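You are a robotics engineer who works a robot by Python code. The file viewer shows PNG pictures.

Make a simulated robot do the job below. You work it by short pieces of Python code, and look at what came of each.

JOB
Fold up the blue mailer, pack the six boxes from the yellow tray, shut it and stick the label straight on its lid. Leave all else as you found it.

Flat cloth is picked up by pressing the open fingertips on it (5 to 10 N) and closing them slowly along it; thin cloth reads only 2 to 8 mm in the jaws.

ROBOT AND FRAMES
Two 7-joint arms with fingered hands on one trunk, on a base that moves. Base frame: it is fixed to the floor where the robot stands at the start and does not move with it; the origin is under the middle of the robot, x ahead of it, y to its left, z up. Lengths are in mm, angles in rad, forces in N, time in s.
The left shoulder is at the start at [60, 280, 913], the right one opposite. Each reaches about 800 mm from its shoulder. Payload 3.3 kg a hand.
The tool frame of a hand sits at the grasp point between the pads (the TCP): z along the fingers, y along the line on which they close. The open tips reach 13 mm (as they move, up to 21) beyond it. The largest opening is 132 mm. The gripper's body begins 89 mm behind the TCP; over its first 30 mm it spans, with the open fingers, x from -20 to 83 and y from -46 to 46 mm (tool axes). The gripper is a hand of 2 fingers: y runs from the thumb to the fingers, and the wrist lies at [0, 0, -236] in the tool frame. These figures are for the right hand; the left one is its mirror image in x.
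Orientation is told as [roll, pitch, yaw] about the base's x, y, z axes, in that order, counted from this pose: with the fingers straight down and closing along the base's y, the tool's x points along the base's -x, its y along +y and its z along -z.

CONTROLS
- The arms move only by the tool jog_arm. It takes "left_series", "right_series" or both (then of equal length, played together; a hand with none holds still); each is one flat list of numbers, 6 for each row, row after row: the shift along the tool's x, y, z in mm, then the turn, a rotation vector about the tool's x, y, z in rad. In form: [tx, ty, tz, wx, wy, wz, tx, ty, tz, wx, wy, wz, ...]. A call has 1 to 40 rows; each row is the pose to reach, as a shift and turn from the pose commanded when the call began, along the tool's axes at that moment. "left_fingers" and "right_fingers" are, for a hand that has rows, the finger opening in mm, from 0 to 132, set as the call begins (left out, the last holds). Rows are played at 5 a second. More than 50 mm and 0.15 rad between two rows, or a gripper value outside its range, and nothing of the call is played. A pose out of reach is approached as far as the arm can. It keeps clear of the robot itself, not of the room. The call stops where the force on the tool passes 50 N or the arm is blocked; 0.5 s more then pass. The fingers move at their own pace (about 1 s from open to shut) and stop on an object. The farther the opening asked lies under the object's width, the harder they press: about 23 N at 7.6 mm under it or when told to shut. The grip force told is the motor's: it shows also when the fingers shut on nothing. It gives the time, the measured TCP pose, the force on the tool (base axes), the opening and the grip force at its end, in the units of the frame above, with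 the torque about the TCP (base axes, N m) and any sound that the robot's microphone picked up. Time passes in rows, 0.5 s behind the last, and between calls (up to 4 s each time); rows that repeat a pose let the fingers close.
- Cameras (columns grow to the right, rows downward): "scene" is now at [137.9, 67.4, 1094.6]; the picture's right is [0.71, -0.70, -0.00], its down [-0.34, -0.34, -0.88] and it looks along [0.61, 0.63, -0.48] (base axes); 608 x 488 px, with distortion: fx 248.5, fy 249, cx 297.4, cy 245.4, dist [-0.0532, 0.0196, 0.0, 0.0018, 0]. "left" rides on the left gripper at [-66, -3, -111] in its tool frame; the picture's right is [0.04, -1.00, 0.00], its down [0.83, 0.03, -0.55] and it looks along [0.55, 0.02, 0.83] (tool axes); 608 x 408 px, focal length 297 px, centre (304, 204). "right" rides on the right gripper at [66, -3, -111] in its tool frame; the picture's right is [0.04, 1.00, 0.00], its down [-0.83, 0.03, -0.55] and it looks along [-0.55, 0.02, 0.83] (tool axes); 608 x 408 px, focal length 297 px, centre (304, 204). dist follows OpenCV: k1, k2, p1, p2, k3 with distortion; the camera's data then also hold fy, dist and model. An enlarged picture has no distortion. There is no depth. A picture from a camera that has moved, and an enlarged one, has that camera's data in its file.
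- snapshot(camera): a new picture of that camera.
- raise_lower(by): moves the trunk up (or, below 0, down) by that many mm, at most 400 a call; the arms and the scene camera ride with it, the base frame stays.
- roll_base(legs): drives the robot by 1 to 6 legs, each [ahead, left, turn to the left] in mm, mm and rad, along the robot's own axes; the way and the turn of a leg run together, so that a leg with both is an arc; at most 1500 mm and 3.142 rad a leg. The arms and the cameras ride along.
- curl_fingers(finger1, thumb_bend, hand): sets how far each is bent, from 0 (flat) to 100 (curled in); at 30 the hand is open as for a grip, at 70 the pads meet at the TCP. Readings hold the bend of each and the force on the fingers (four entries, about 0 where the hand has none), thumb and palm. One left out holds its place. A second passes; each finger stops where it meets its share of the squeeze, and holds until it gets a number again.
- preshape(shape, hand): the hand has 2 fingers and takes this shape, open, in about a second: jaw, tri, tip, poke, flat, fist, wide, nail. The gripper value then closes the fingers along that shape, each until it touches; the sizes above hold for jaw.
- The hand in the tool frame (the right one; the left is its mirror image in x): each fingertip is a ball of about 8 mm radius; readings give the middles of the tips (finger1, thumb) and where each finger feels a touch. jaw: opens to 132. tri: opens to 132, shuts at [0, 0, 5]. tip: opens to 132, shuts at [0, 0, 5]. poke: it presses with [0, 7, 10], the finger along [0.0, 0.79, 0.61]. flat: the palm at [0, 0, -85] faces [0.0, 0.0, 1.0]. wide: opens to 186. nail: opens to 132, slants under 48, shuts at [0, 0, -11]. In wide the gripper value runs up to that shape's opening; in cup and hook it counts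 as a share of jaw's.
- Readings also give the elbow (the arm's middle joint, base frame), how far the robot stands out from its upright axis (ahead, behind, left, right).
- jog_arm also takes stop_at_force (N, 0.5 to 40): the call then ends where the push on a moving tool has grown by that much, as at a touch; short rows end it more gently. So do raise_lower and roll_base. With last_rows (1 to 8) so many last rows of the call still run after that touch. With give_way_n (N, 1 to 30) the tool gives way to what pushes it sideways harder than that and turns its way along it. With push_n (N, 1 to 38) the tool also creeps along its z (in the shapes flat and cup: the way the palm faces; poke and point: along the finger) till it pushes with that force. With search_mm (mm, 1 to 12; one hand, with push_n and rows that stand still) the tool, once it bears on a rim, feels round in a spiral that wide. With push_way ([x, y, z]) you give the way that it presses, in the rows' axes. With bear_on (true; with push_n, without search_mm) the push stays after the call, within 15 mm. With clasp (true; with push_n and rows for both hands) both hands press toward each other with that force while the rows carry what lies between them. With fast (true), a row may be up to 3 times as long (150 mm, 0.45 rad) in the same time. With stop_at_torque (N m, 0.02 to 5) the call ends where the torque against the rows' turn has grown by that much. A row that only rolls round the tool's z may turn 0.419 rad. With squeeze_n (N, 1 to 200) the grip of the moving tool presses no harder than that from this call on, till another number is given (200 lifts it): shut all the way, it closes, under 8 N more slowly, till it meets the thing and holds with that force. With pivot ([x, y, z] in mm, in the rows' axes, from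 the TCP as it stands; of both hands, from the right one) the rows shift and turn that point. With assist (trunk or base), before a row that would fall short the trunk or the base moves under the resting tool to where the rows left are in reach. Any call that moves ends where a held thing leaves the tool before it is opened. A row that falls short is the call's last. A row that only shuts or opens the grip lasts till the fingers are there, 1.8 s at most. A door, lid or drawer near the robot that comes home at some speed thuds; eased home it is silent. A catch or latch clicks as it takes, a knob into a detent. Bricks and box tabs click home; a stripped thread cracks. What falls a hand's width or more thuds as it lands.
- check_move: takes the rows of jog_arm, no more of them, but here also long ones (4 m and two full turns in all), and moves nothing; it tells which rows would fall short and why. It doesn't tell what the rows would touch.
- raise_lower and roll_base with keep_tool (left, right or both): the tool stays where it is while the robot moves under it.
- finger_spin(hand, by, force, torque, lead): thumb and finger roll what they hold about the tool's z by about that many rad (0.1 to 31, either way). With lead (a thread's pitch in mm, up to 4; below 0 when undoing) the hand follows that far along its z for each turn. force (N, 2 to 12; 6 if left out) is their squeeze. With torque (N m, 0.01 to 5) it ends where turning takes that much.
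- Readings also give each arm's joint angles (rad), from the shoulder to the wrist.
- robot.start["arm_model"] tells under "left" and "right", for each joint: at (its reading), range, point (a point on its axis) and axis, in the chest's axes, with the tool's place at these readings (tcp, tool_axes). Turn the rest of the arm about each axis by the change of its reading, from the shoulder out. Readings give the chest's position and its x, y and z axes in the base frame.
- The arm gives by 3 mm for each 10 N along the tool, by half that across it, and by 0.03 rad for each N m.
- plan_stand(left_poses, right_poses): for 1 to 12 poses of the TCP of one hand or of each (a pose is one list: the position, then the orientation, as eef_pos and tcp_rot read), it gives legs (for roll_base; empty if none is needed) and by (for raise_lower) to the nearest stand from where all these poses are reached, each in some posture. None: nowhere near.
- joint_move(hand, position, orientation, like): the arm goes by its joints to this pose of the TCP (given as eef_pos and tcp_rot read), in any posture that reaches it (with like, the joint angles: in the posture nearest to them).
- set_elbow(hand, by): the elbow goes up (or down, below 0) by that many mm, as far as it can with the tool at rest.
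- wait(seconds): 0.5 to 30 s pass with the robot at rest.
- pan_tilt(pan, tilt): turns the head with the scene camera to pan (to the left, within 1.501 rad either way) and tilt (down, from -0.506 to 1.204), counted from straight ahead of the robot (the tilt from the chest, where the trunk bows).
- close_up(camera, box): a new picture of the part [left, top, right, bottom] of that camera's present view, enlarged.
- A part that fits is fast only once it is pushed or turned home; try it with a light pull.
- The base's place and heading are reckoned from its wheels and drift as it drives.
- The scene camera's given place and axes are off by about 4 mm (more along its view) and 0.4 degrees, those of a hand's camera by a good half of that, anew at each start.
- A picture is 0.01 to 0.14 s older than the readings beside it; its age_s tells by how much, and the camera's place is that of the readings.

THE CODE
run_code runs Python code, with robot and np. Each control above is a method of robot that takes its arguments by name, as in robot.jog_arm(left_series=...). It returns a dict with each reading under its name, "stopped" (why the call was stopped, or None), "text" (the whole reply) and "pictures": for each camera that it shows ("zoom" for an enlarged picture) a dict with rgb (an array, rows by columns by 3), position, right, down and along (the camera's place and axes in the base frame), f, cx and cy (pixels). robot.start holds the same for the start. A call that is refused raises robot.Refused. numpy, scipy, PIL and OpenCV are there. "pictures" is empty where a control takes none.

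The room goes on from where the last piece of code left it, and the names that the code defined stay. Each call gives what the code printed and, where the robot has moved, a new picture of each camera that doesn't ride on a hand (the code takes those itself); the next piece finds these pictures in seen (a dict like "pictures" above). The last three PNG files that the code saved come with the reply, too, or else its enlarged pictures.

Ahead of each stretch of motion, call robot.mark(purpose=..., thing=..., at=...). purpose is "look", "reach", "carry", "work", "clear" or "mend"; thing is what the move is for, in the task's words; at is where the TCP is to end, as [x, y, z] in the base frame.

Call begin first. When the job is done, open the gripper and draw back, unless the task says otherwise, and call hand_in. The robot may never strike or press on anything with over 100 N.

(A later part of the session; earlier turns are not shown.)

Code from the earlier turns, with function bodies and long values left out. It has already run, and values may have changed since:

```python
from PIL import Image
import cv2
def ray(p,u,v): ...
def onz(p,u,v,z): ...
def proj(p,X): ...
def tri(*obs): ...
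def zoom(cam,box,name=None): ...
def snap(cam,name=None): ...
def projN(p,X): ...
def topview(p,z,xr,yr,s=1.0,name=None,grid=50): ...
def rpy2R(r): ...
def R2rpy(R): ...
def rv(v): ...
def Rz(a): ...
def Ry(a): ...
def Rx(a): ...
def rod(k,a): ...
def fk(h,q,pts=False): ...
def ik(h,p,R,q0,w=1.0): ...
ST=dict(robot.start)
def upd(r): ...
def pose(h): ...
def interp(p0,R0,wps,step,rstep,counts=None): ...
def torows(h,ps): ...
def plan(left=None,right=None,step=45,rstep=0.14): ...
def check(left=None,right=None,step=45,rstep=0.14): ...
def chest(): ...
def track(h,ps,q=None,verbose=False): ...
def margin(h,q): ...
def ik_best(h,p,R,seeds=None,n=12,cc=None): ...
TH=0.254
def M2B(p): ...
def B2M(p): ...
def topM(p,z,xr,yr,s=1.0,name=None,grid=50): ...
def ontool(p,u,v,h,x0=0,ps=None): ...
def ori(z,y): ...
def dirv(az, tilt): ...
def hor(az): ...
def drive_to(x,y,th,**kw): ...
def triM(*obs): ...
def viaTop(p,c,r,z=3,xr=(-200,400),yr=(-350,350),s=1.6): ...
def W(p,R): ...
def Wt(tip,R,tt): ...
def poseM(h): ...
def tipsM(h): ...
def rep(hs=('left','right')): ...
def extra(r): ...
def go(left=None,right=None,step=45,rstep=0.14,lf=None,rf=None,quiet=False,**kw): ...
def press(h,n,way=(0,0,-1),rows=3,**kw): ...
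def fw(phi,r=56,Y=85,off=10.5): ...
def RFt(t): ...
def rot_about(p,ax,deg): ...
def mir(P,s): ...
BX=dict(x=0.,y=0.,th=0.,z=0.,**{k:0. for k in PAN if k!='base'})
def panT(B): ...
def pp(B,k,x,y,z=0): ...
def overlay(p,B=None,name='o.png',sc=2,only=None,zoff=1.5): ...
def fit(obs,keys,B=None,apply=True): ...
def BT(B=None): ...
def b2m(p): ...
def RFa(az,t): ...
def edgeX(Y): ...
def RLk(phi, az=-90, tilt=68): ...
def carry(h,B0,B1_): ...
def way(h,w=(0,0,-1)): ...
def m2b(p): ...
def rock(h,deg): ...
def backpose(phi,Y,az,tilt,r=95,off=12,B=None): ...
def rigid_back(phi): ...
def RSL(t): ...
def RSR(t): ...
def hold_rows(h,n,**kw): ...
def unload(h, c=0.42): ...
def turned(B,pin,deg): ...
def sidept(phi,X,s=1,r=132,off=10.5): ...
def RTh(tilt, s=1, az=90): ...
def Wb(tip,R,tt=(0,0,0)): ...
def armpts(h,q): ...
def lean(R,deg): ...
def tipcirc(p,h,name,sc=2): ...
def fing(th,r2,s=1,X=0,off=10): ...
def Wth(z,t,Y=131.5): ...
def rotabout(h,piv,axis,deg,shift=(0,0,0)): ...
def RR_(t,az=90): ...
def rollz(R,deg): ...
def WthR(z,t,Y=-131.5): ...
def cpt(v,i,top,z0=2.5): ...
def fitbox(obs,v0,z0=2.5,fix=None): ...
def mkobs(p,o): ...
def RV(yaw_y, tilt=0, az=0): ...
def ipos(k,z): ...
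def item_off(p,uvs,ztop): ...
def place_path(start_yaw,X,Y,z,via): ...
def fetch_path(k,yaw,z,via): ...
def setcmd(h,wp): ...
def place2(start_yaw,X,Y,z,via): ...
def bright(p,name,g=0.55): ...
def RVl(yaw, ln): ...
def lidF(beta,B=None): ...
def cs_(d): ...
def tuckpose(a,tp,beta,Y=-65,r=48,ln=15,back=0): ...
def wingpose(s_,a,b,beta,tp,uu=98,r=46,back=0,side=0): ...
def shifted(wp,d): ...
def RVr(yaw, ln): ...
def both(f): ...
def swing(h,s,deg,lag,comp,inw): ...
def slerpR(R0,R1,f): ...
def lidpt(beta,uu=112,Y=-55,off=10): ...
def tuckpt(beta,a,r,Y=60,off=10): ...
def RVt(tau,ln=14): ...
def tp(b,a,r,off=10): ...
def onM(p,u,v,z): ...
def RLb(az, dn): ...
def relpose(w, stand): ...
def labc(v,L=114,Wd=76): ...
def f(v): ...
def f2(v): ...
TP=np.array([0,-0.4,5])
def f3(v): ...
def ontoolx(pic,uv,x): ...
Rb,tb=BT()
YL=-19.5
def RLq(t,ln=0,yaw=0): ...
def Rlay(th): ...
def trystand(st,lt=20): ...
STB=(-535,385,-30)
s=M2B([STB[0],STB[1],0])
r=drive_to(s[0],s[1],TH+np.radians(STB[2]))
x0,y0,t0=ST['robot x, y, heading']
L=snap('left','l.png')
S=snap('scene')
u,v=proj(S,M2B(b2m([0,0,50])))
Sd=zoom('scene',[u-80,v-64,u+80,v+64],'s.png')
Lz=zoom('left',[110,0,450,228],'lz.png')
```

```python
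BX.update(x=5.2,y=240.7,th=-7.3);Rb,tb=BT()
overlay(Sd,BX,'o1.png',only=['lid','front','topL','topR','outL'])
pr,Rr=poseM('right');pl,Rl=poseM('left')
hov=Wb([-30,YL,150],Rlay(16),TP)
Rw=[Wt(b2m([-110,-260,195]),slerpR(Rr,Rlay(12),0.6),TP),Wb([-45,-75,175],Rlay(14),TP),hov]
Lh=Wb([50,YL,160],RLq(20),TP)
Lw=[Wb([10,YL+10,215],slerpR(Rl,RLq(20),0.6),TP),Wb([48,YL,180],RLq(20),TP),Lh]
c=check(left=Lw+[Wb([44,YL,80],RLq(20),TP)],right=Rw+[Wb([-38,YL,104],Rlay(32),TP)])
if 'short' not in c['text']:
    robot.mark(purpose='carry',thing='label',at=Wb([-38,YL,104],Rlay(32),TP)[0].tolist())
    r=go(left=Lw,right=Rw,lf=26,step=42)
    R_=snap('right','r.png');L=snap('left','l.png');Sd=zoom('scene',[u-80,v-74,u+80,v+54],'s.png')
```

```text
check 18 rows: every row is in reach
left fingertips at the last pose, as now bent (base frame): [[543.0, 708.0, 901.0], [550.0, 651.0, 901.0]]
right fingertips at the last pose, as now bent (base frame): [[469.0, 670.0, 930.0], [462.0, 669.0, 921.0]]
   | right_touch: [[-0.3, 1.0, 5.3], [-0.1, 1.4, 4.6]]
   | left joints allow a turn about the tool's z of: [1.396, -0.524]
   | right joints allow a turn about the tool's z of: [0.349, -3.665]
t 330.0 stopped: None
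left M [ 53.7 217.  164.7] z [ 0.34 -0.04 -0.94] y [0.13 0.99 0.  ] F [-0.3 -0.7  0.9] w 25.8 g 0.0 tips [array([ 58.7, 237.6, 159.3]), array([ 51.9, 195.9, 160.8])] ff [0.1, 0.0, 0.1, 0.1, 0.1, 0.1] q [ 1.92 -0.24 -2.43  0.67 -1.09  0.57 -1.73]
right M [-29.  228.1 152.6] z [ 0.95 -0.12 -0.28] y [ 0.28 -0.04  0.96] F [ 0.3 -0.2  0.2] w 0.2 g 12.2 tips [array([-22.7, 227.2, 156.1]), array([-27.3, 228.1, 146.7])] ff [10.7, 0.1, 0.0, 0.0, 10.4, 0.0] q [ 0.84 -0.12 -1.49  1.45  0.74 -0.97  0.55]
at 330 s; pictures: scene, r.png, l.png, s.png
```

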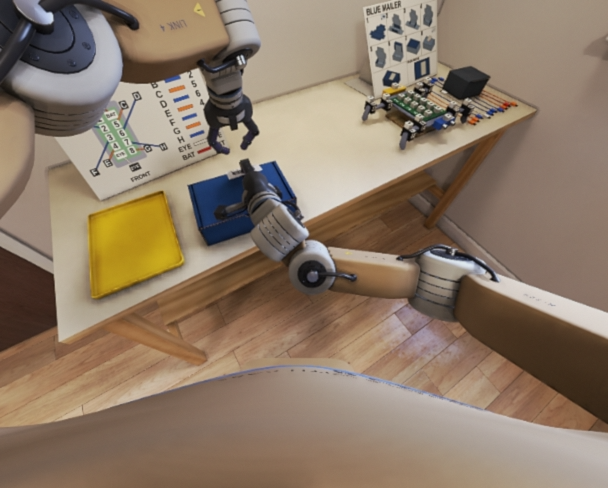

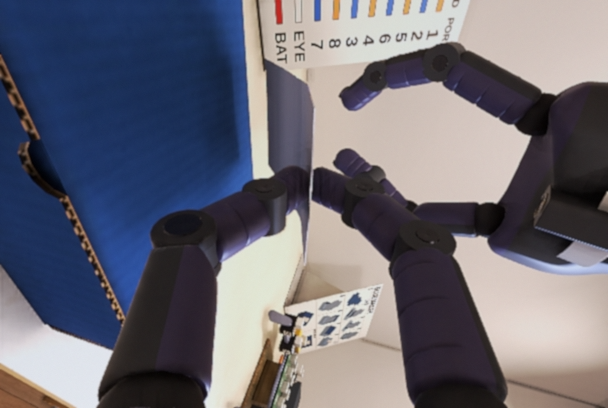

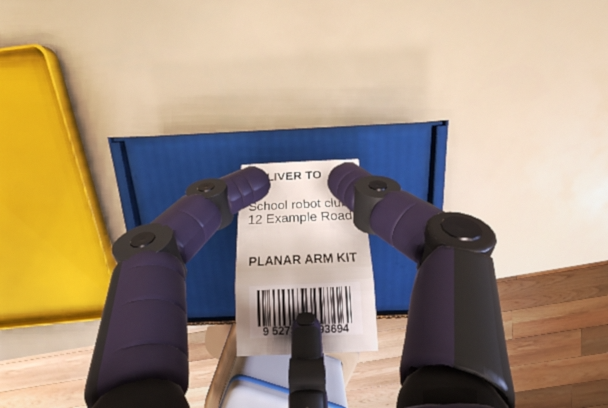

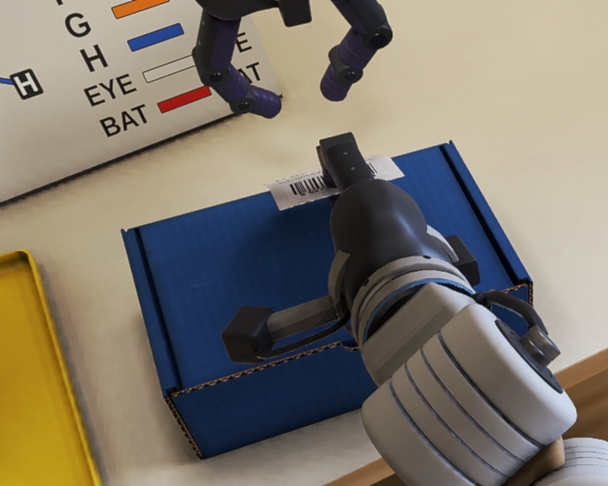

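```python
Lz=zoom('left',[95,100,465,370],'lz.png');La=zoom('left',[225,115,375,215],'la.png');Lb=zoom('left',[225,280,390,390],'lb.png')
print(Lz['f'],La['f'])
```

```text
448.6 1203.3
at 330 s; pictures: lz.png, la.png, lb.png
```

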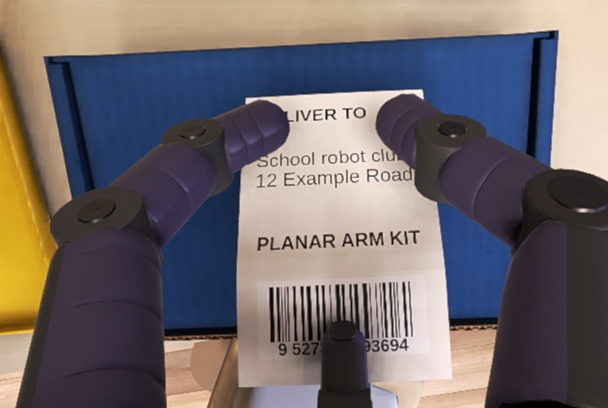

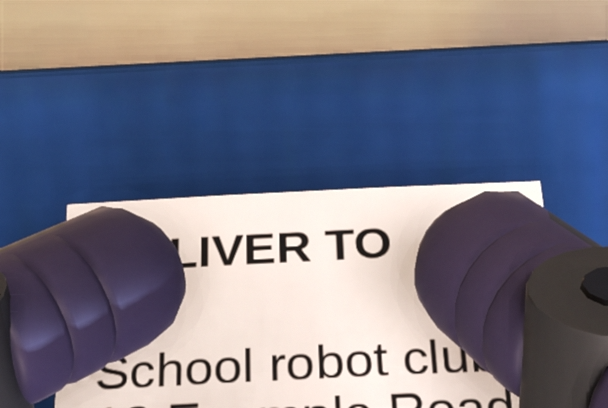

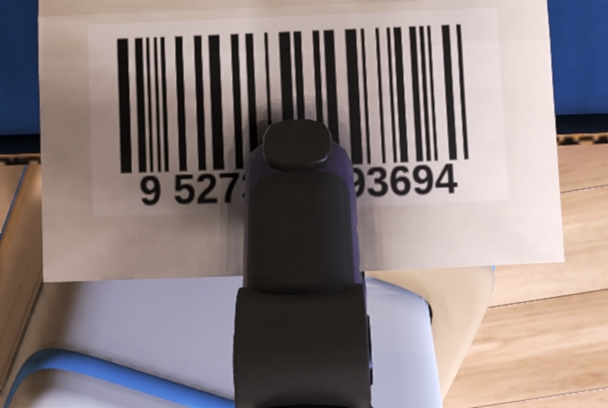

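```python
def bz(p,uv,z): return m2b(B2M(onz(p,*uv,820+z))).round(1)
pr,Rr=poseM('right')
zf=(pr+Rr@[0,-28,103.5])[2];zn=(pr+Rr@[0,1.5,-7.3])[2];print(zf,zn,'expected',[m2b(pr+Rr@np.array(c)).round(1) for c in [(37.7,-28,103.5),(-38,-28,103.5),(37.7,1.5,-7.3),(-38,1.5,-7.3)]])
a,b=bz(La,(66.5,205),zf),bz(La,(541,180.5),zf);print('far',a,b,np.linalg.norm(a-b),np.degrees(np.arctan2(b[0]-a[0],a[1]-b[1])))
c_,d_=bz(Lb,(43.5,282),zn),bz(Lb,(564.5,262),zn);print('near',c_,d_,np.linalg.norm(c_-d_),np.degrees(np.arctan2(d_[0]-c_[0],c_[1]-d_[1])))
e,f_=bz(Lz,(43,57),74),bz(Lz,(559,30),74);print('box back corners',e,f_,np.degrees(np.arctan2(f_[0]-e[0],e[1]-f_[1])))
g,h_=bz(La,(0,72),75),bz(La,(607,40.5),75);print('hinge',g,h_,np.degrees(np.arctan2(h_[0]-g[0],g[1]-h_[1])))
print('lid front',bz(Lz,(200,328),72),bz(Lz,(470,317),72),'wall',bz(Lz,(200,336),74),bz(Lz,(470,327),74))
print('front wall top in right cam',[triM((R_,*p1),(Sd,*p2)) for p1,p2 in []])
overlay(R_,BX,'o3.png',only=['lid','front'])
```

```text
96.83145637485899 156.07741792142127 expected [array([59.1, 21.3, 96.9]), array([ 59.3, -54.4,  96.8]), array([-39.1,  20.8, 156.2]), array([-38.8, -54.9, 156. ])]
far [55.5 23.6 96.8] [ 56.2 -52.7  96.8] 76.30321094161111 0.5256346064576152
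near [-40.1  21.8 156.1] [-39.1 -53.3 156.1] 75.10665749452573 0.7628814061770518
box back corners [ 76.9 123.7  74. ] [  78.9 -119.3   74. ] 0.47155955407616096
hinge [77.  38.1 75. ] [ 77.8 -67.7  75. ] 0.4332301518508702
lid front [-72.2  66.2  72. ] [-70.4 -82.6  72. ] wall [-75.9  66.   74. ] [-75.2 -82.1  74. ]
front wall top in right cam []
at 330 s; pictures: o3.png
```

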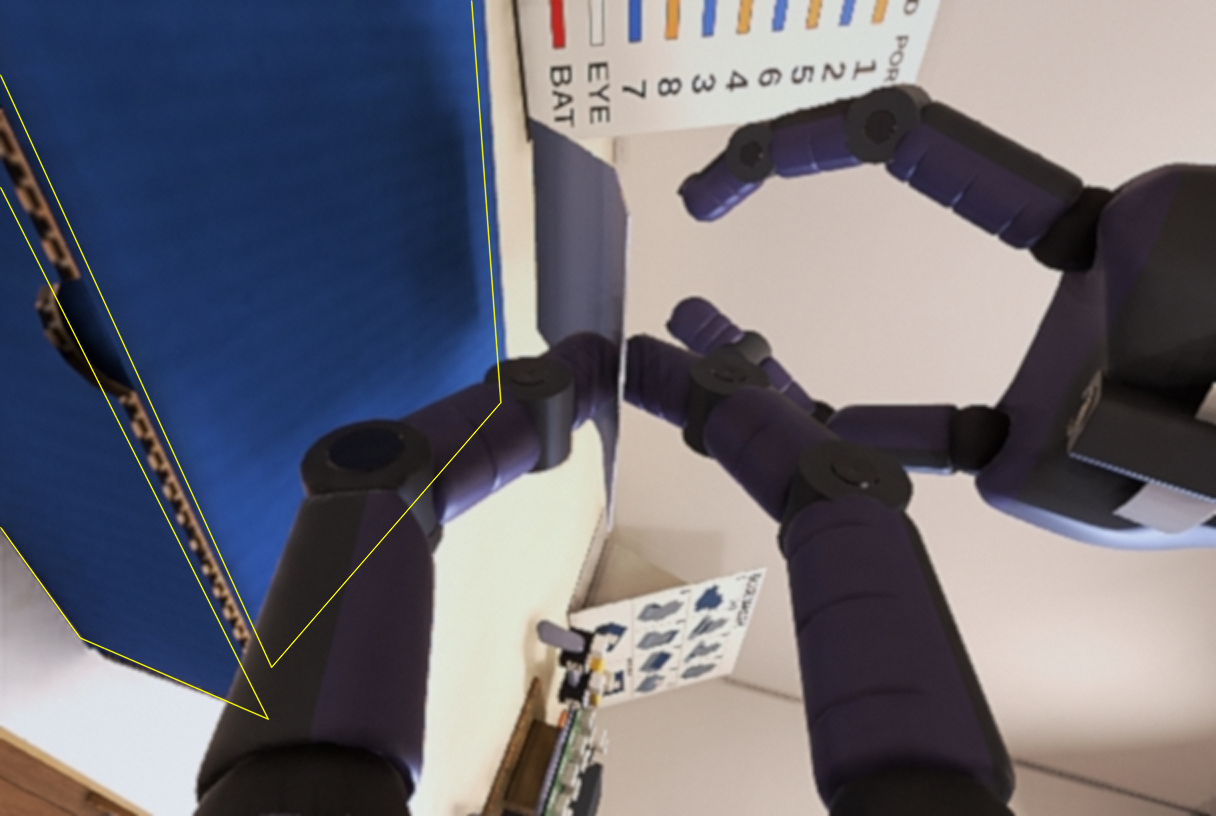

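```python
pr,Rr=poseM('right');print(m2b(pr+Rr@TP),m2b(poseM('left')[0]+poseM('left')[1]@TP))
Y1=-17.5
Rw=[Wb([-26.5,Y1,132],Rlay(16.5),TP),Wb([-33,Y1,119],Rlay(24),TP),Wb([-36.5,Y1,107],Rlay(32),TP)]
Lw=[Wb([48,Y1,140],RLq(20),TP),Wb([45,Y1,118],RLq(20),TP),Wb([43,Y1,100],RLq(20),TP)]
c=check(left=Lw+[Wb([43,Y1,80],RLq(20),TP)],right=Rw+[Wb([-62,Y1,122],Rlay(32),TP)])
if 'short' not in c['text']:
    robot.mark(purpose='carry',thing='label onto the mailer lid',at=Rw[-1][0].tolist())
    r=go(left=Lw,right=Rw,step=10,rstep=0.06)
    print([m2b(t).round(1) for t in tipsM('left')+tipsM('right')])
    R_=snap('right','r.png');L=snap('left','l.png');Sd=zoom('scene',[u-80,v-74,u+80,v+54],'s.png')
```

```text
[-27.673 -16.82  150.821] [ 52.874 -17.786 160.011]
check 4 rows: every row is in reach
left fingertips at the last pose, as now bent (base frame): [[540.0, 700.0, 901.0], [545.0, 659.0, 901.0]]
right fingertips at the last pose, as now bent (base frame): [[443.0, 666.0, 947.0], [436.0, 665.0, 938.0]]
   | right_touch: [[0.5, 0.6, 4.9], [0.0, 0.7, 5.3]]
   | left joints allow a turn about the tool's z of: [1.396, -1.745]
   | right joints allow a turn about the tool's z of: [0.0, -3.665]
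t 332.9 stopped: None
left M [ 40.5 216.1 106.2] z [ 0.33 -0.04 -0.94] y [ 0.12  0.99 -0.  ] F [-0.6  0.2  0.4] w 25.8 g 0.0 tips [array([ 45.2, 236.7, 100.7]), array([ 39.2, 194.7, 101.7])] ff [0.0, 0.1, 0.1, 0.0, 0.1, 0.1] q [ 1.81 -0.2  -2.32  0.72 -1.09  0.38 -1.71]
right M [-40.3 227.2 110.1] z [ 0.84 -0.11 -0.53] y [ 0.52 -0.06  0.85] F [0.2 0.  0.7] w 0.2 g 12.4 tips [array([-33.2, 226.2, 111.8]), array([-40.2, 227.4, 103.9])] ff [10.7, 0.0, 0.0, 0.0, 10.3, 0.0] q [ 0.77 -0.16 -1.25  1.44  0.42 -1.16  0.57]
[array([ 40.2,   1.1, 100.7]), array([ 39.6, -41.3, 101.7]), array([-36.2, -19.3, 111.8]), array([-43.3, -19. , 103.9])]
at 333 s; pictures: scene, r.png, l.png, s.png
```

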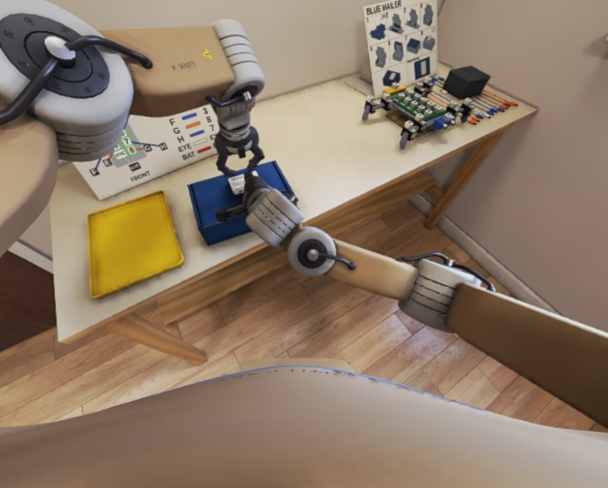

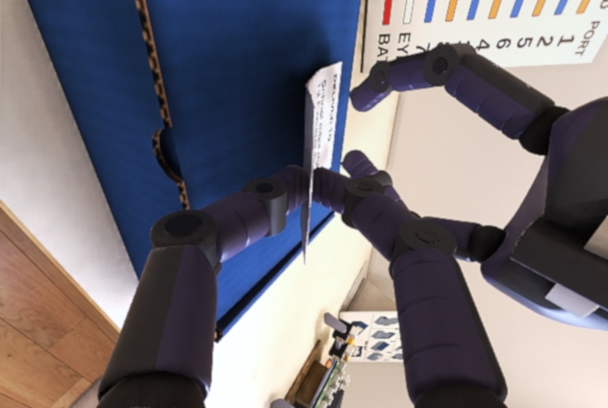

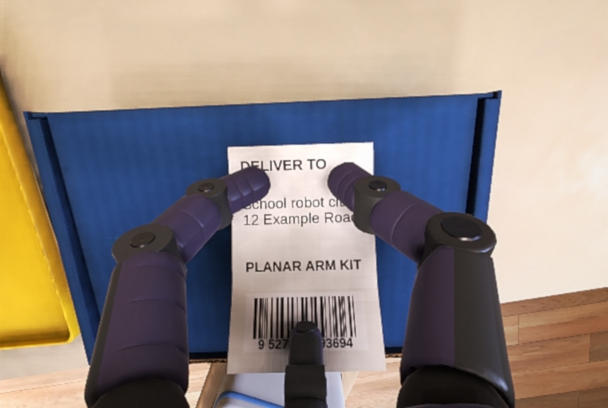

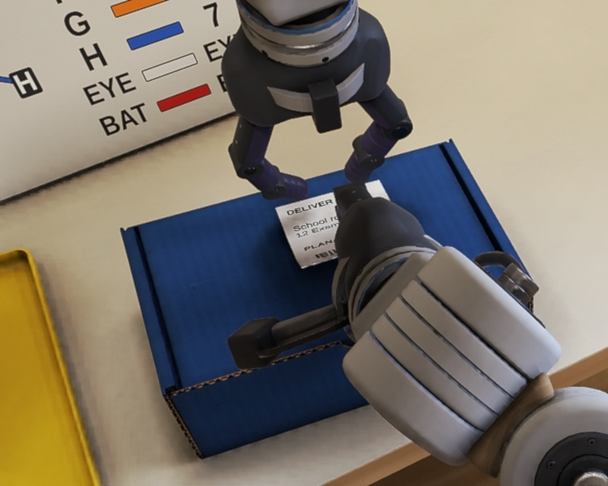

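```python
La=zoom('left',[205,85,405,219],'la.png');Lz=zoom('left',[10,70,520,410],'lz.png');Rz_=zoom('right',[270,45,400,215],'rz.png')
def edgefit(pic,p0,p1,z,w=5,n=40):
    # strongest brightness step across the segment p0-p1, as box points at height z
    g=cv2.GaussianBlur(pic['rgb'].astype(np.float32)[...,0],(0,0),0.7);p0,p1=np.array(p0,float),np.array(p1,float);d=(p1-p0)/np.linalg.norm(p1-p0);nn=np.array([-d[1],d[0]]);P=[]
    ts=np.arange(-w,w+.01,.25)
    for a in np.linspace(0,1,n):
        c=p0+a*(p1-p0);uv=(c+ts[:,None]*nn).astype(np.float32);pr_=cv2.remap(g,uv[None,:,0],uv[None,:,1],cv2.INTER_LINEAR)[0];gr=np.abs(np.gradient(pr_))**4
        t=(gr*ts).sum()/gr.sum();P.append(m2b(B2M(onz(pic,*(c+t*nn),820+z))))
    P=np.array(P);m=P.mean(0);U=np.linalg.svd(P[:,:2]-m[:2])[2][0];ang=(np.degrees(np.arctan2(U[1],U[0]))+45)%90-45
    return m.round(1),round(ang,2)
print('far edge',edgefit(L,(235,146.5),(368,142.5),74.5),'hinge',edgefit(L,(60,111),(470,94),75))
print('corners',bz(L,(227.5,146.5),74.5),bz(L,(373,142),74.5),'box',bz(L,(24,112),74),bz(L,(502,90),74))
pr,Rr=poseM('right');zn=(pr+Rr@[0,1.5,-7.3])[2];print('near',bz(L,(228,373),zn),bz(L,(386,370),zn))
```

```text
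Traceback (most recent call last):
  File "code208", line 2, in <module>
    La=zoom('left',[205,85,405,219],'la.png');Lz=zoom('left',[10,70,520,410],'lz.png');Rz_=zoom('right',[270,45,400,215],'rz.png')
                                                 ~~~~^^^^^^^^^^^^^^^^^^^^^^^^^^^^^^^^^
  File "code2", line 29, in zoom
    p=robot.close_up(camera=cam,box=[int(b) for b in box])['pictures']['zoom']
      ~~~~~~~~~~~~~~^^^^^^^^^^^^^^^^^^^^^^^^^^^^^^^^^^^^^^
Refused: 410 is not a number from 0 to 408
at 333 s; pictures: la.png
```

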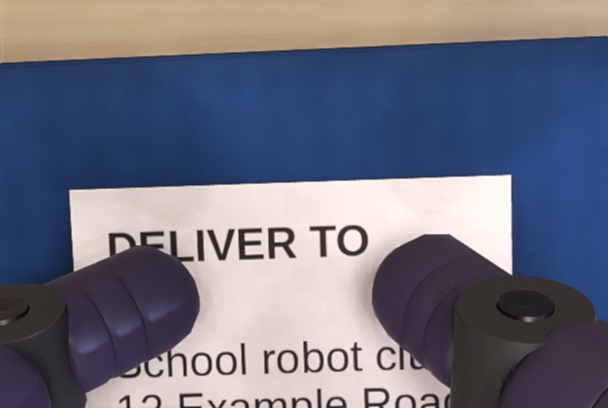

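```python
Rz_=zoom('right',[270,45,400,215],'rz.png')
def edgefit(pic,p0,p1,z,w=5,n=40):
    g=cv2.GaussianBlur(pic['rgb'].astype(np.float32)[...,0].copy(),(0,0),0.7);p0,p1=np.array(p0,float),np.array(p1,float);d=(p1-p0)/np.linalg.norm(p1-p0);nn=np.array([-d[1],d[0]]);P=[]
    ts=np.arange(-w,w+.01,.25)
    for a in np.linspace(0,1,n):
        c=p0+a*(p1-p0);uv=(c+ts[:,None]*nn).astype(np.float32);pr_=cv2.remap(g,uv[None,:,0].copy(),uv[None,:,1].copy(),cv2.INTER_LINEAR)[0];gr=np.abs(np.gradient(pr_))**4
        t=(gr*ts).sum()/gr.sum();P.append(m2b(B2M(onz(pic,*(c+t*nn),820+z))))
    P=np.array(P);m=P.mean(0);U=np.linalg.svd(P[:,:2]-m[:2])[2][0];ang=(np.degrees(np.arctan2(U[1],U[0]))+45)%90-45
    return m.round(1),round(ang,2)
print('far edge',edgefit(La,(80,189.5),(500,175),74.5),'hinge',edgefit(La,(5,63),(600,36),75))
print('corners',bz(L,(227.5,146.5),74.5),bz(L,(373,142),74.5),'box',bz(L,(24,112),74),bz(L,(502,90),74))
pr,Rr=poseM('right');zn=(pr+Rr@[0,1.5,-7.3])[2];print('near',bz(L,(228,373),zn),bz(L,(386,370),zn))
```

```text
far edge (array([ 55.8, -16.4,  74.5]), np.float64(0.06)) hinge (array([ 77.5, -19.2,  75. ]), np.float64(0.46))
corners [56.1 22.  74.5] [ 56.  -54.5  74.5] box [ 77.1 126.4  74. ] [  79.4 -118.4   74. ]
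near [-48.5  21.  115.2] [-48.4 -54.4 115.2]
at 333 s; pictures: rz.png
```

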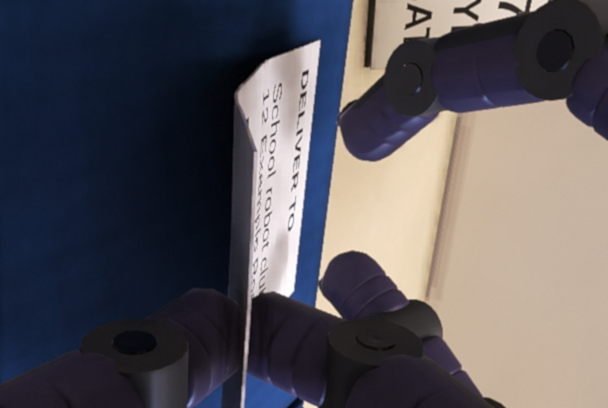

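```python
pl,Rl=poseM('left');pr,Rr=poseM('right')
Lw=[W(pl+Rb@[1,0,-21],RLq(20))];Rw=[W(pr+Rb@[2.5,0,-0.5],Rr)]
robot.mark(purpose='work',thing='label: press its far end on',at=Lw[-1][0].tolist())
r=go(left=Lw,right=Rw,step=5,stop_at_force=4)
print([m2b(t).round(1) for t in tipsM('left')+tipsM('right')])
r=press('left',9,rows=4);rep(('right',))
print([m2b(t).round(1) for t in tipsM('left')+tipsM('right')])
R_=snap('right','r.png');L=snap('left','l.png');Rz_=zoom('right',[270,45,400,215],'rz.png')
```

```text
| right_touch: [[-0.8, 0.9, 4.9], [-1.1, 1.3, 4.1]]
   | left joints allow a turn about the tool's z of: [1.396, -1.92]
   | right joints allow a turn about the tool's z of: [0.0, -3.84]
   | stopped in row 5 (left hand): the force on the tool changed by as much as was asked; the commanded pose now lies on the row's line, as far along as the tool got
t 334.6 stopped: stopped in row 5 (left hand): the force on the tool changed by as much as was asked; the commanded pose now lies on the row's line, as far along as the tool got
left M [ 41.5 216.3  90. ] z [ 0.34 -0.04 -0.94] y [ 0.12  0.99 -0.  ] F [-0.4  0.4 -0.3] w 26.4 g 0.1 tips [array([ 46.2, 237. ,  84.5]), array([ 39.9, 194.3,  85.6])] ff [0.1, 0.0, 0.0, 0.0, 0.1, 0.0] q [ 1.77 -0.21 -2.33  0.7  -1.07  0.36 -1.7 ]
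right M [-37.1 226.8 110.9] z [ 0.84 -0.11 -0.53] y [ 0.52 -0.06  0.85] F [ 0.3 -0.7 -0.4] w 0.2 g 11.5 tips [array([-30. , 225.8, 112.6]), array([-37. , 227. , 104.7])] ff [10.9, 0.1, 0.1, 0.1, 10.6, 0.0] q [ 0.76 -0.16 -1.24  1.43  0.41 -1.16  0.57]
[array([41.1,  1.5, 84.5]), array([ 40.3, -41.6,  85.6]), array([-33. , -19.3, 112.6]), array([-40.1, -19. , 104.7])]
   | left_mean force: [-1.37, 0.37, 7.11]
   | left_touch: [[5.9, 19.7, 14.3], [4.7, -24.6, 14.4]]
   | right_mean force: [0.91, 0.34, -0.54]
   | right_touch: [[-0.2, 1.3, 5.7], [-0.1, 1.3, 4.6]]
   | left joints allow a turn about the tool's z of: [1.396, -1.92]
t 335.5 stopped: None
left M [ 42.8 217.2  90.7] z [ 0.34 -0.04 -0.94] y [ 0.12  0.99 -0.  ] F [-1.9  1.2 10.1] w 27.6 g 0.1 tips [array([ 47.5, 237.9,  85.2]), array([ 41.3, 196.2,  86.1])] ff [5.8, 0.0, 0.1, 0.1, 4.1, 0.0] q [ 1.77 -0.21 -2.33  0.7  -1.07  0.36 -1.7 ]
t 335.5 stopped: None
right M [-37.3 226.6 111. ] z [ 0.84 -0.11 -0.53] y [ 0.52 -0.06  0.85] F [ 1.7 -0.2 -0.9] w 0.2 g 11.7 tips [array([-30.2, 225.6, 112.7]), array([-37.2, 226.8, 104.8])] ff [10.8, 0.0, 0.0, 0.0, 10.6, 0.0] q [ 0.76 -0.16 -1.24  1.42  0.4  -1.15  0.57]
[array([42.3,  2.6, 85.2]), array([ 41.5, -39.6,  86.1]), array([-33.2, -19.5, 112.7]), array([-40.3, -19.2, 104.8])]
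at 336 s; pictures: scene, r.png, l.png, rz.png
```

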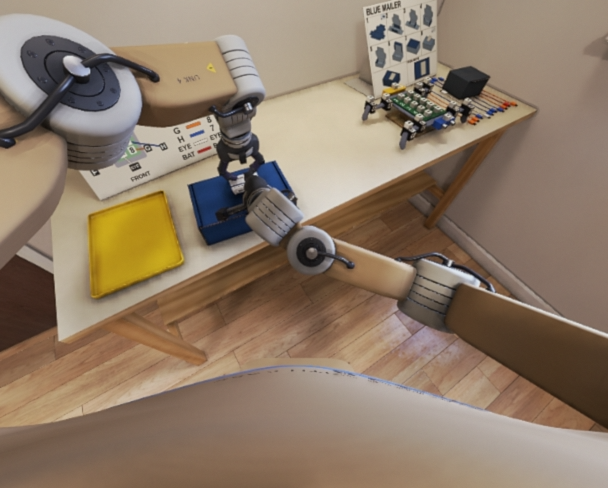

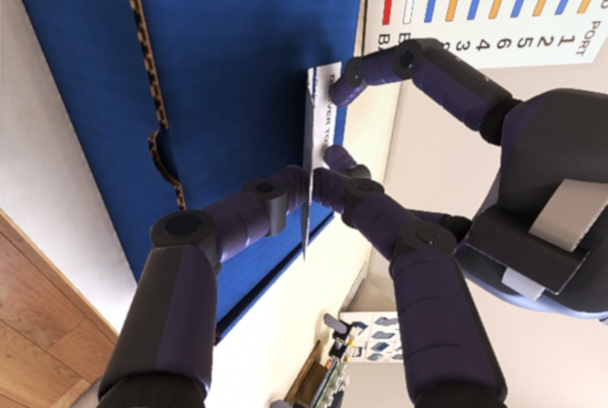

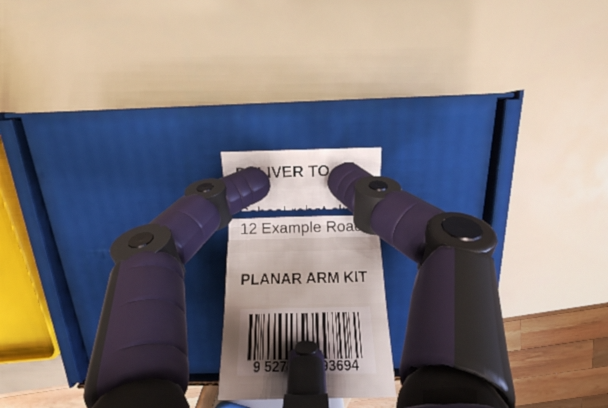

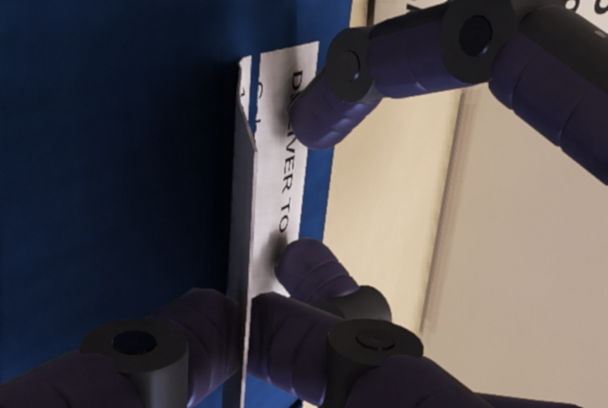

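```python
pr,Rr=poseM('right')
Rw=[W(pr+Rb@[-1,0,0.5],Rr),W(pr+Rb@[-10,0,2],Rr),W(pr+Rb@[-24,-2,7],Rr),W(pr+Rb@[-42,-10,15],Rr)]
R2=[Wb([-90,-75,140],Rb@RLb(3,33),TP),Wb([-100,-190,165],Rb@RLb(0,33),TP)]
c=check(right=Rw+R2)
if 'short' not in c['text']:
    robot.mark(purpose='clear',thing='label',at=R2[-1][0].tolist())
    r=go(right=Rw,rf=12,step=20);rep(('left',))
    print([m2b(t).round(1) for t in tipsM('left')+tipsM('right')])
    R_=snap('right','r.png');L=snap('left','l.png')
```

```text
check 9 rows: every row is in reach
right fingertips at the last pose, as now bent (base frame): [[428.0, 492.0, 989.0], [421.0, 491.0, 980.0]]
   | left_touch: [[4.7, 20.1, 14.3], [4.9, -24.3, 13.4]]
   | right_touch: [-, [0.1, -8.9, 3.1]]
   | right joints allow a turn about the tool's z of: [0.698, -4.887]
t 337.0 stopped: None
right M [-80.4 222.3 125.3] z [ 0.84 -0.11 -0.53] y [ 0.52 -0.07  0.85] F [ 0.8 -0.1  0.7] w 15.2 g 0.1 tips [array([-68.8, 220.6, 135. ]), array([-85.8, 223. , 109.7])] ff [0.1, 0.1, 0.0, 0.0, 1.0, 0.2] q [ 0.81 -0.05 -1.38  1.67  0.55 -1.32  0.56]
t 337.0 stopped: None
left M [ 41.8 217.6  89.6] z [ 0.34 -0.04 -0.94] y [ 0.12  0.99 -0.  ] F [-0.6  0.2 10.4] w 25.5 g 0.1 tips [array([ 46.5, 238.2,  84. ]), array([ 40.8, 196.3,  85. ])] ff [4.5, 0.1, 0.0, 0.0, 5.3, 0.0] q [ 1.77 -0.2  -2.33  0.71 -1.06  0.35 -1.7 ]
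[array([41.3,  2.8, 84. ]), array([ 41. , -39.5,  85. ]), array([-70.8, -29.3, 135. ]), array([-88. , -29.1, 109.7])]
at 337 s; pictures: scene, r.png, l.png
```

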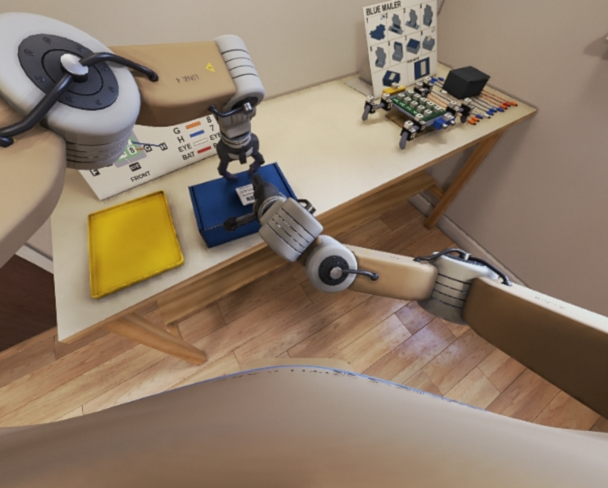

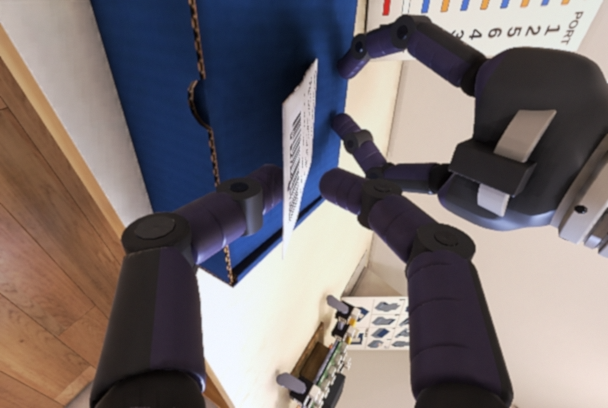

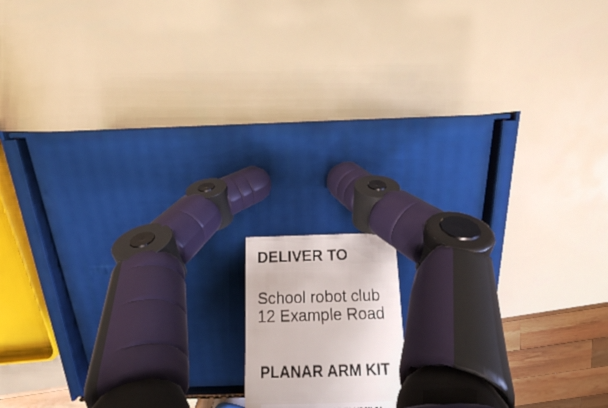

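```python
print(r['text'])
Rz_=zoom('right',[220,40,400,270],'rz.png');Sd=zoom('scene',[u-80,v-74,u+80,v+54],'s.png');Lz=zoom('left',[190,220,470,408],'lz.png')
```

```text
time_s: 337.0
left_eef_pos: [541.3, 679.3, 909.6]
left_tcp_rot: [-0.004, -0.351, 0.135]
left_force: [-0.6, 0.1, 10.4]
left_moment: [-0.02, 0.01, 0.0]
left_gripper_width: 25.5
left_grip_force: 0.1
left_shape: wide
left_bend: [63.0, 62.0]
left_finger forces: [4.5, 0.1, 0.0, 0.0, 5.3, 0.0]
left_fingertips: [[-0.2, 21.1, 5.9], [0.1, -21.2, 4.9]]
left_touch: [[4.7, 20.1, 14.3], [4.9, -24.3, 13.4]]
left_joint angles: [1.77, -0.202, -2.328, 0.707, -1.063, 0.353, -1.696]
left_elbow: [288.7, 809.5, 1234.3]
right_eef_pos: [421.8, 653.2, 945.3]
right_tcp_rot: [1.017, -0.003, -1.447]
right_force: [0.8, 0.1, 0.7]
right_moment: [-0.02, 0.0, -0.03]
right_gripper_width: 15.2
right_grip_force: 0.1
right_shape: wide
right_bend: [67.0, 65.0]
right_finger forces: [0.1, 0.1, 0.0, 0.0, 1.0, 0.2]
right_fingertips: [[-0.2, 14.4, 4.9], [0.0, -16.1, 3.6]]
right_touch: [-, [0.1, -8.9, 3.1]]
right_joint angles: [0.806, -0.047, -1.377, 1.674, 0.552, -1.316, 0.56]
right_elbow: [100.2, 405.9, 1002.4]
right joints allow a turn about the tool's z of: [0.698, -4.887]
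trunk travel left (down, up): [-486.0, 275.0]
robot x, y, heading: [-58.4, 697.5, -0.273]
stands out: [628.0, 309.0, 341.0, 335.0]
chest position: [-52.9, 696.5, 1205.0]
chest axes: [[0.9626, -0.2698, -0.0262], [0.2699, 0.9629, 0.0001], [0.0252, -0.0072, 0.9997]]
head pan, tilt: [0.002, 1.0]
at 337 s; pictures: rz.png, s.png, lz.png
```

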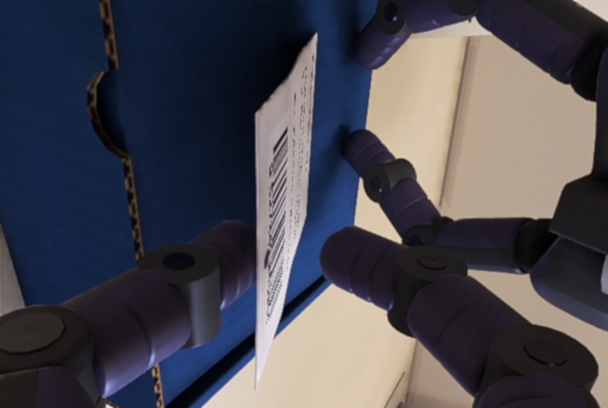

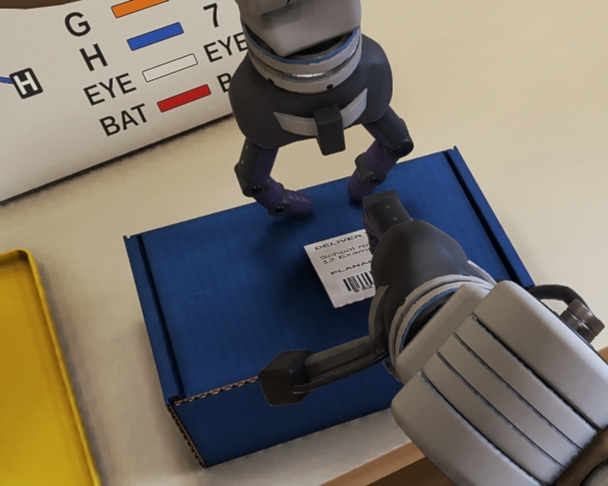

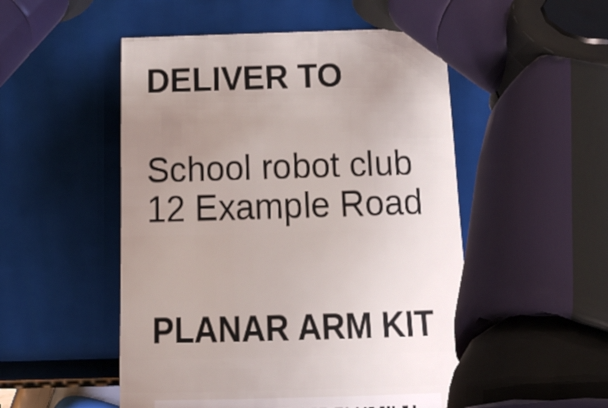

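```python
p,R=pose('right')
print('near corners in tool before re-pinch',ontoolx(Rz_,(256,113),37.7),ontoolx(Rz_,(256,389),-38))
print('box back corners',bz(L,(2,131),74),bz(L,(520,111),74),'far edge',bz(Lz,(121,38),74),edgefit(Lz,(130,38),(350,30),74))
robot.mark(purpose='mend',thing='label: take it up again',at=Wb([-40,-20,142],Rlay(18),TP)[0].tolist())
unload('left')
pl,Rl=poseM('left');pr,Rr=poseM('right')
r=go(left=[W(pl+Rb@[0,0,22],RLq(20)),W(pl+Rb@[-2,0,48],RLq(20))],right=[W(pr,Rr)]*2,rf=0,squeeze_n=8)
if r['right_grip_force']<5: r=hold_rows('right',1,right_fingers=0);rep(('right',))
print(r['right_fingertips'])
R_=snap('right','r.png');L=snap('left','l.png')
```

```text
near corners in tool before re-pinch [37.7 -9.5 -6.3] [-38.   -9.4  -5. ]
box back corners [ 69.5 123.2  74. ] [  70.3 -119.8   74. ] far edge [12.7 11.6 74. ] (array([ 13. , -16.6,  74. ]), np.float64(0.33))
   | right_touch: [-, [0.1, -7.3, 2.7]]
   | left joints allow a turn about the tool's z of: [1.396, -1.571]
   | right joints allow a turn about the tool's z of: [0.698, -4.887]
t 338.1 stopped: None
left M [ 40.7 218.9 134.3] z [ 0.34 -0.04 -0.94] y [0.13 0.99 0.  ] F [ 1.4 -0.4 -0.4] w 27.2 g 0.1 tips [array([ 45.7, 239.5, 128.9]), array([ 39.6, 196.7, 129.6])] ff [0.0, 0.0, 0.0, 0.0, 0.0, 0.1] q [ 1.85 -0.19 -2.25  0.7  -1.17  0.37 -1.78]
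right M [-79.5 221.5 125.8] z [ 0.84 -0.11 -0.53] y [ 0.52 -0.06  0.85] F [ 0.3  0.7 -0.1] w 7.9 g 8.0 tips [array([-73.2, 221. , 127.9]), array([-84. , 222.5, 110.2])] ff [0.0, 0.1, 0.1, 0.0, 1.1, 0.0] q [ 0.81 -0.05 -1.38  1.67  0.56 -1.31  0.56]
[[0.3, 5.1, 4.3], [0.5, -15.7, 4.3]]
at 338 s; pictures: scene, r.png, l.png
```

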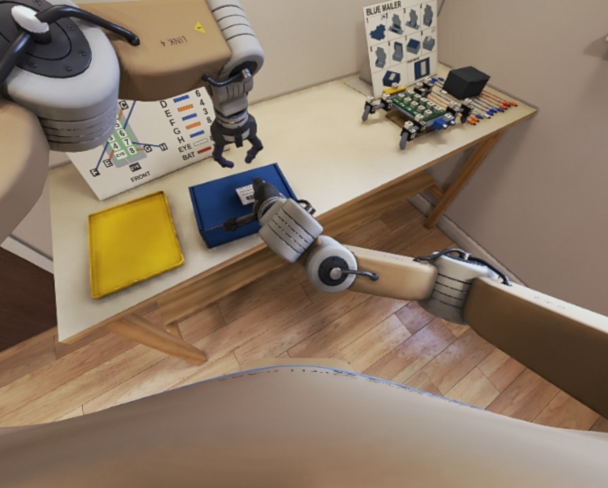

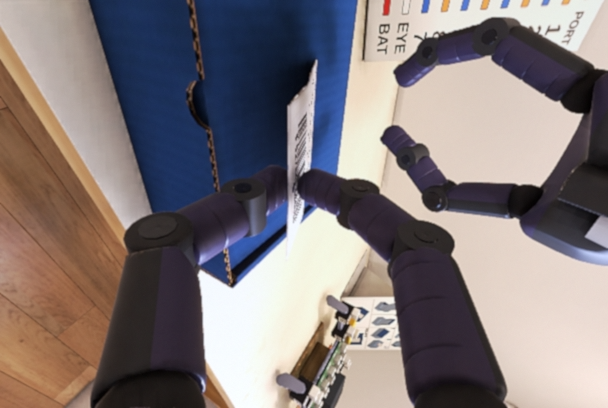

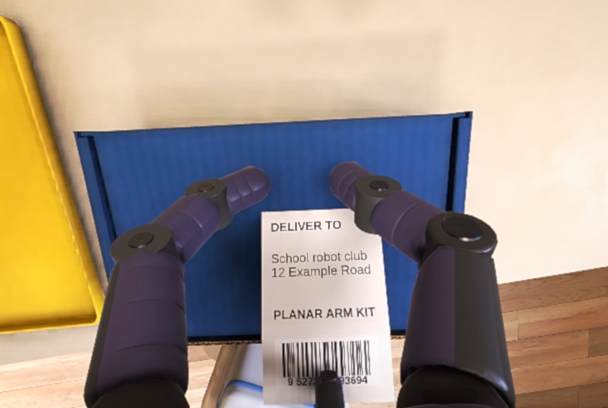

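```python
rr=robot.snapshot(camera='right');print(rr['text'][:1500]);R_=rr['pictures']['right'];Image.fromarray(R_['rgb']).save('r.png')
Rz_=zoom('right',[220,40,400,270],'rz.png')
```

```text
taken
at 338 s; pictures: r.png, rz.png
```

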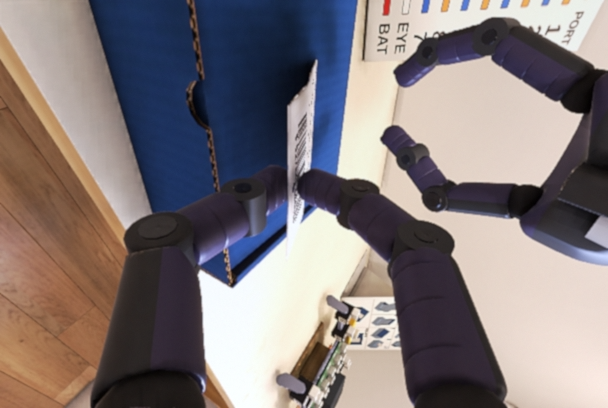

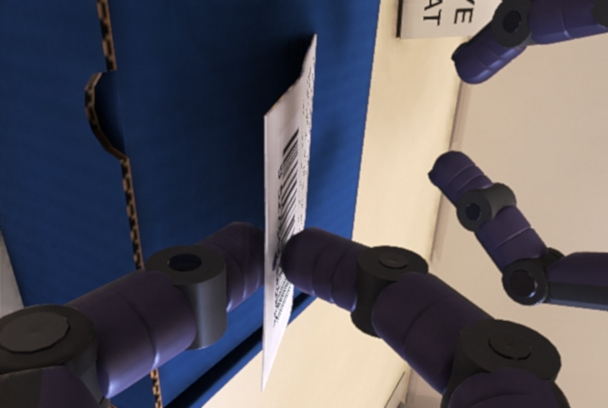

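```python
r=hold_rows('right',2,right_fingers=0,squeeze_n=8);rep(('right',));print(r['right_fingertips'])
R_=snap('right','r.png');L=snap('left','l.png')
```

```text
| left_mean force: [0.39, 0.26, -0.07]
   | right_mean force: [-0.03, -0.2, 0.18]
   | right_touch: [[0.1, -3.7, 3.3], [-0.7, -4.3, 3.1]]
   | right joints allow a turn about the tool's z of: [0.698, -4.887]
t 339.0 stopped: None
right M [-79.7 221.7 125.9] z [ 0.84 -0.11 -0.53] y [ 0.52 -0.06  0.85] F [-1.  -0.5 -0.3] w 3.8 g 7.8 tips [array([-76.1, 220.6, 126.2]), array([-83. , 222.2, 114.4])] ff [5.1, 0.1, 0.0, 0.0, 4.2, 0.0] q [ 0.81 -0.05 -1.38  1.67  0.56 -1.32  0.56]
[[-0.7, 2.2, 3.0], [0.1, -11.5, 3.2]]
at 339 s; pictures: scene, r.png, l.png
```

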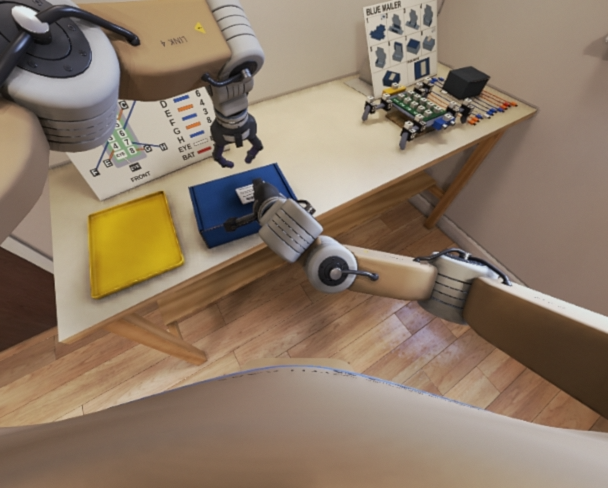

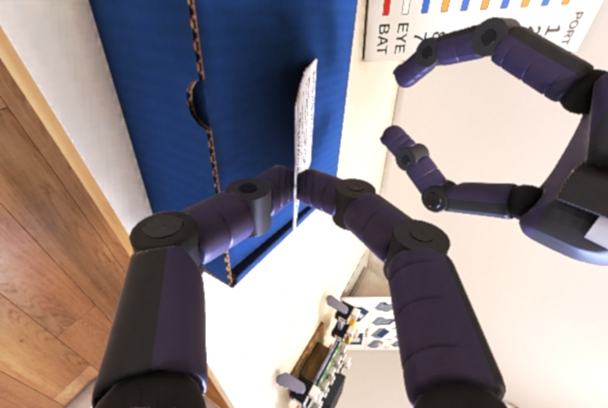

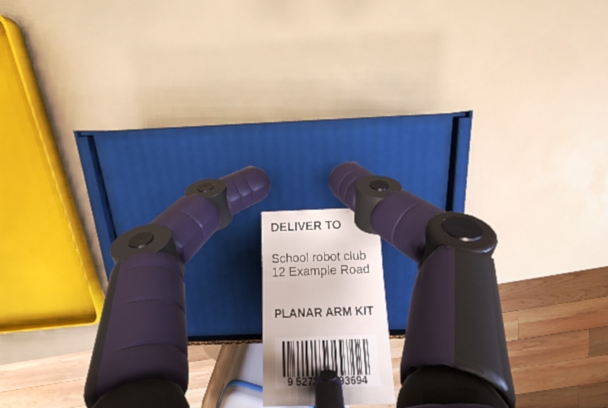

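```python
e,f_=bz(L,(74,132),74),bz(L,(472,111),74);print(e,f_,edgefit(L,(100,131),(440,113),75))
# camera reads the box's back corners at X 78, centre Y +3 when BX is right
cen=b2m([(e[0]+f_[0])/2-78,(e[1]+f_[1])/2-3,0]);BX.update(x=round(cen[0],1),y=round(cen[1],1),th=BX['th']+0.2);Rb,tb=BT();print(BX['x'],BX['y'],BX['th'])
TP2=np.array([0,-4.3,3.2]);pr,Rr=poseM('right');t_=m2b(pr+Rr@TP2);print(t_,m2b(poseM('left')[0]))
Rw=[Wb(t_+[6,0,14],Rlay(24),TP2),Wb([-52,-23,143],Rlay(17),TP2),Wb([-27,-19,141],Rlay(16),TP2)]
c=check(right=Rw)
if 'short' not in c['text']:
    robot.mark(purpose='mend',thing='label: lay it again',at=Rw[-1][0].tolist())
    r=go(right=Rw,step=12,rstep=0.06,stop_at_force=3.5)
    print([m2b(t).round(1) for t in tipsM('left')+tipsM('right')])
    R_=snap('right','r.png');L=snap('left','l.png')
```

```text
[ 67.6 123.3  74. ] [  69.3 -119.5   74. ] (array([68.3,  1.9, 75. ]), np.float64(0.33))
-4.4 240.8 -7.1
[-71.873 -28.259 120.56 ] [ 47.159 -16.027 134.3  ]
check 3 rows: every row is in reach
right fingertips at the last pose, as now bent (base frame): [[467.0, 668.0, 966.0], [463.0, 668.0, 953.0]]
   | right_touch: [[0.2, -4.6, 4.1], [0.1, -5.0, 2.7]]
   | right joints allow a turn about the tool's z of: [0.698, -3.316]
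t 341.8 stopped: None
right M [-35.6 226.6 144.5] z [ 0.95 -0.12 -0.28] y [ 0.28 -0.04  0.96] F [-0.4 -0.5  0. ] w 3.5 g 8.2 tips [array([-32.2, 225.5, 145.8]), array([-35.8, 226.8, 132.6])] ff [4.9, 0.0, 0.0, 0.0, 4.3, 0.1] q [ 0.92 -0.08 -1.61  1.47  0.73 -1.03  0.7 ]
[array([ 49.7,   5.1, 128.8]), array([ 48.9, -38.2, 129.5]), array([-25.7, -18.6, 145.8]), array([-29.4, -17.8, 132.6])]
at 342 s; pictures: scene, r.png, l.png
```

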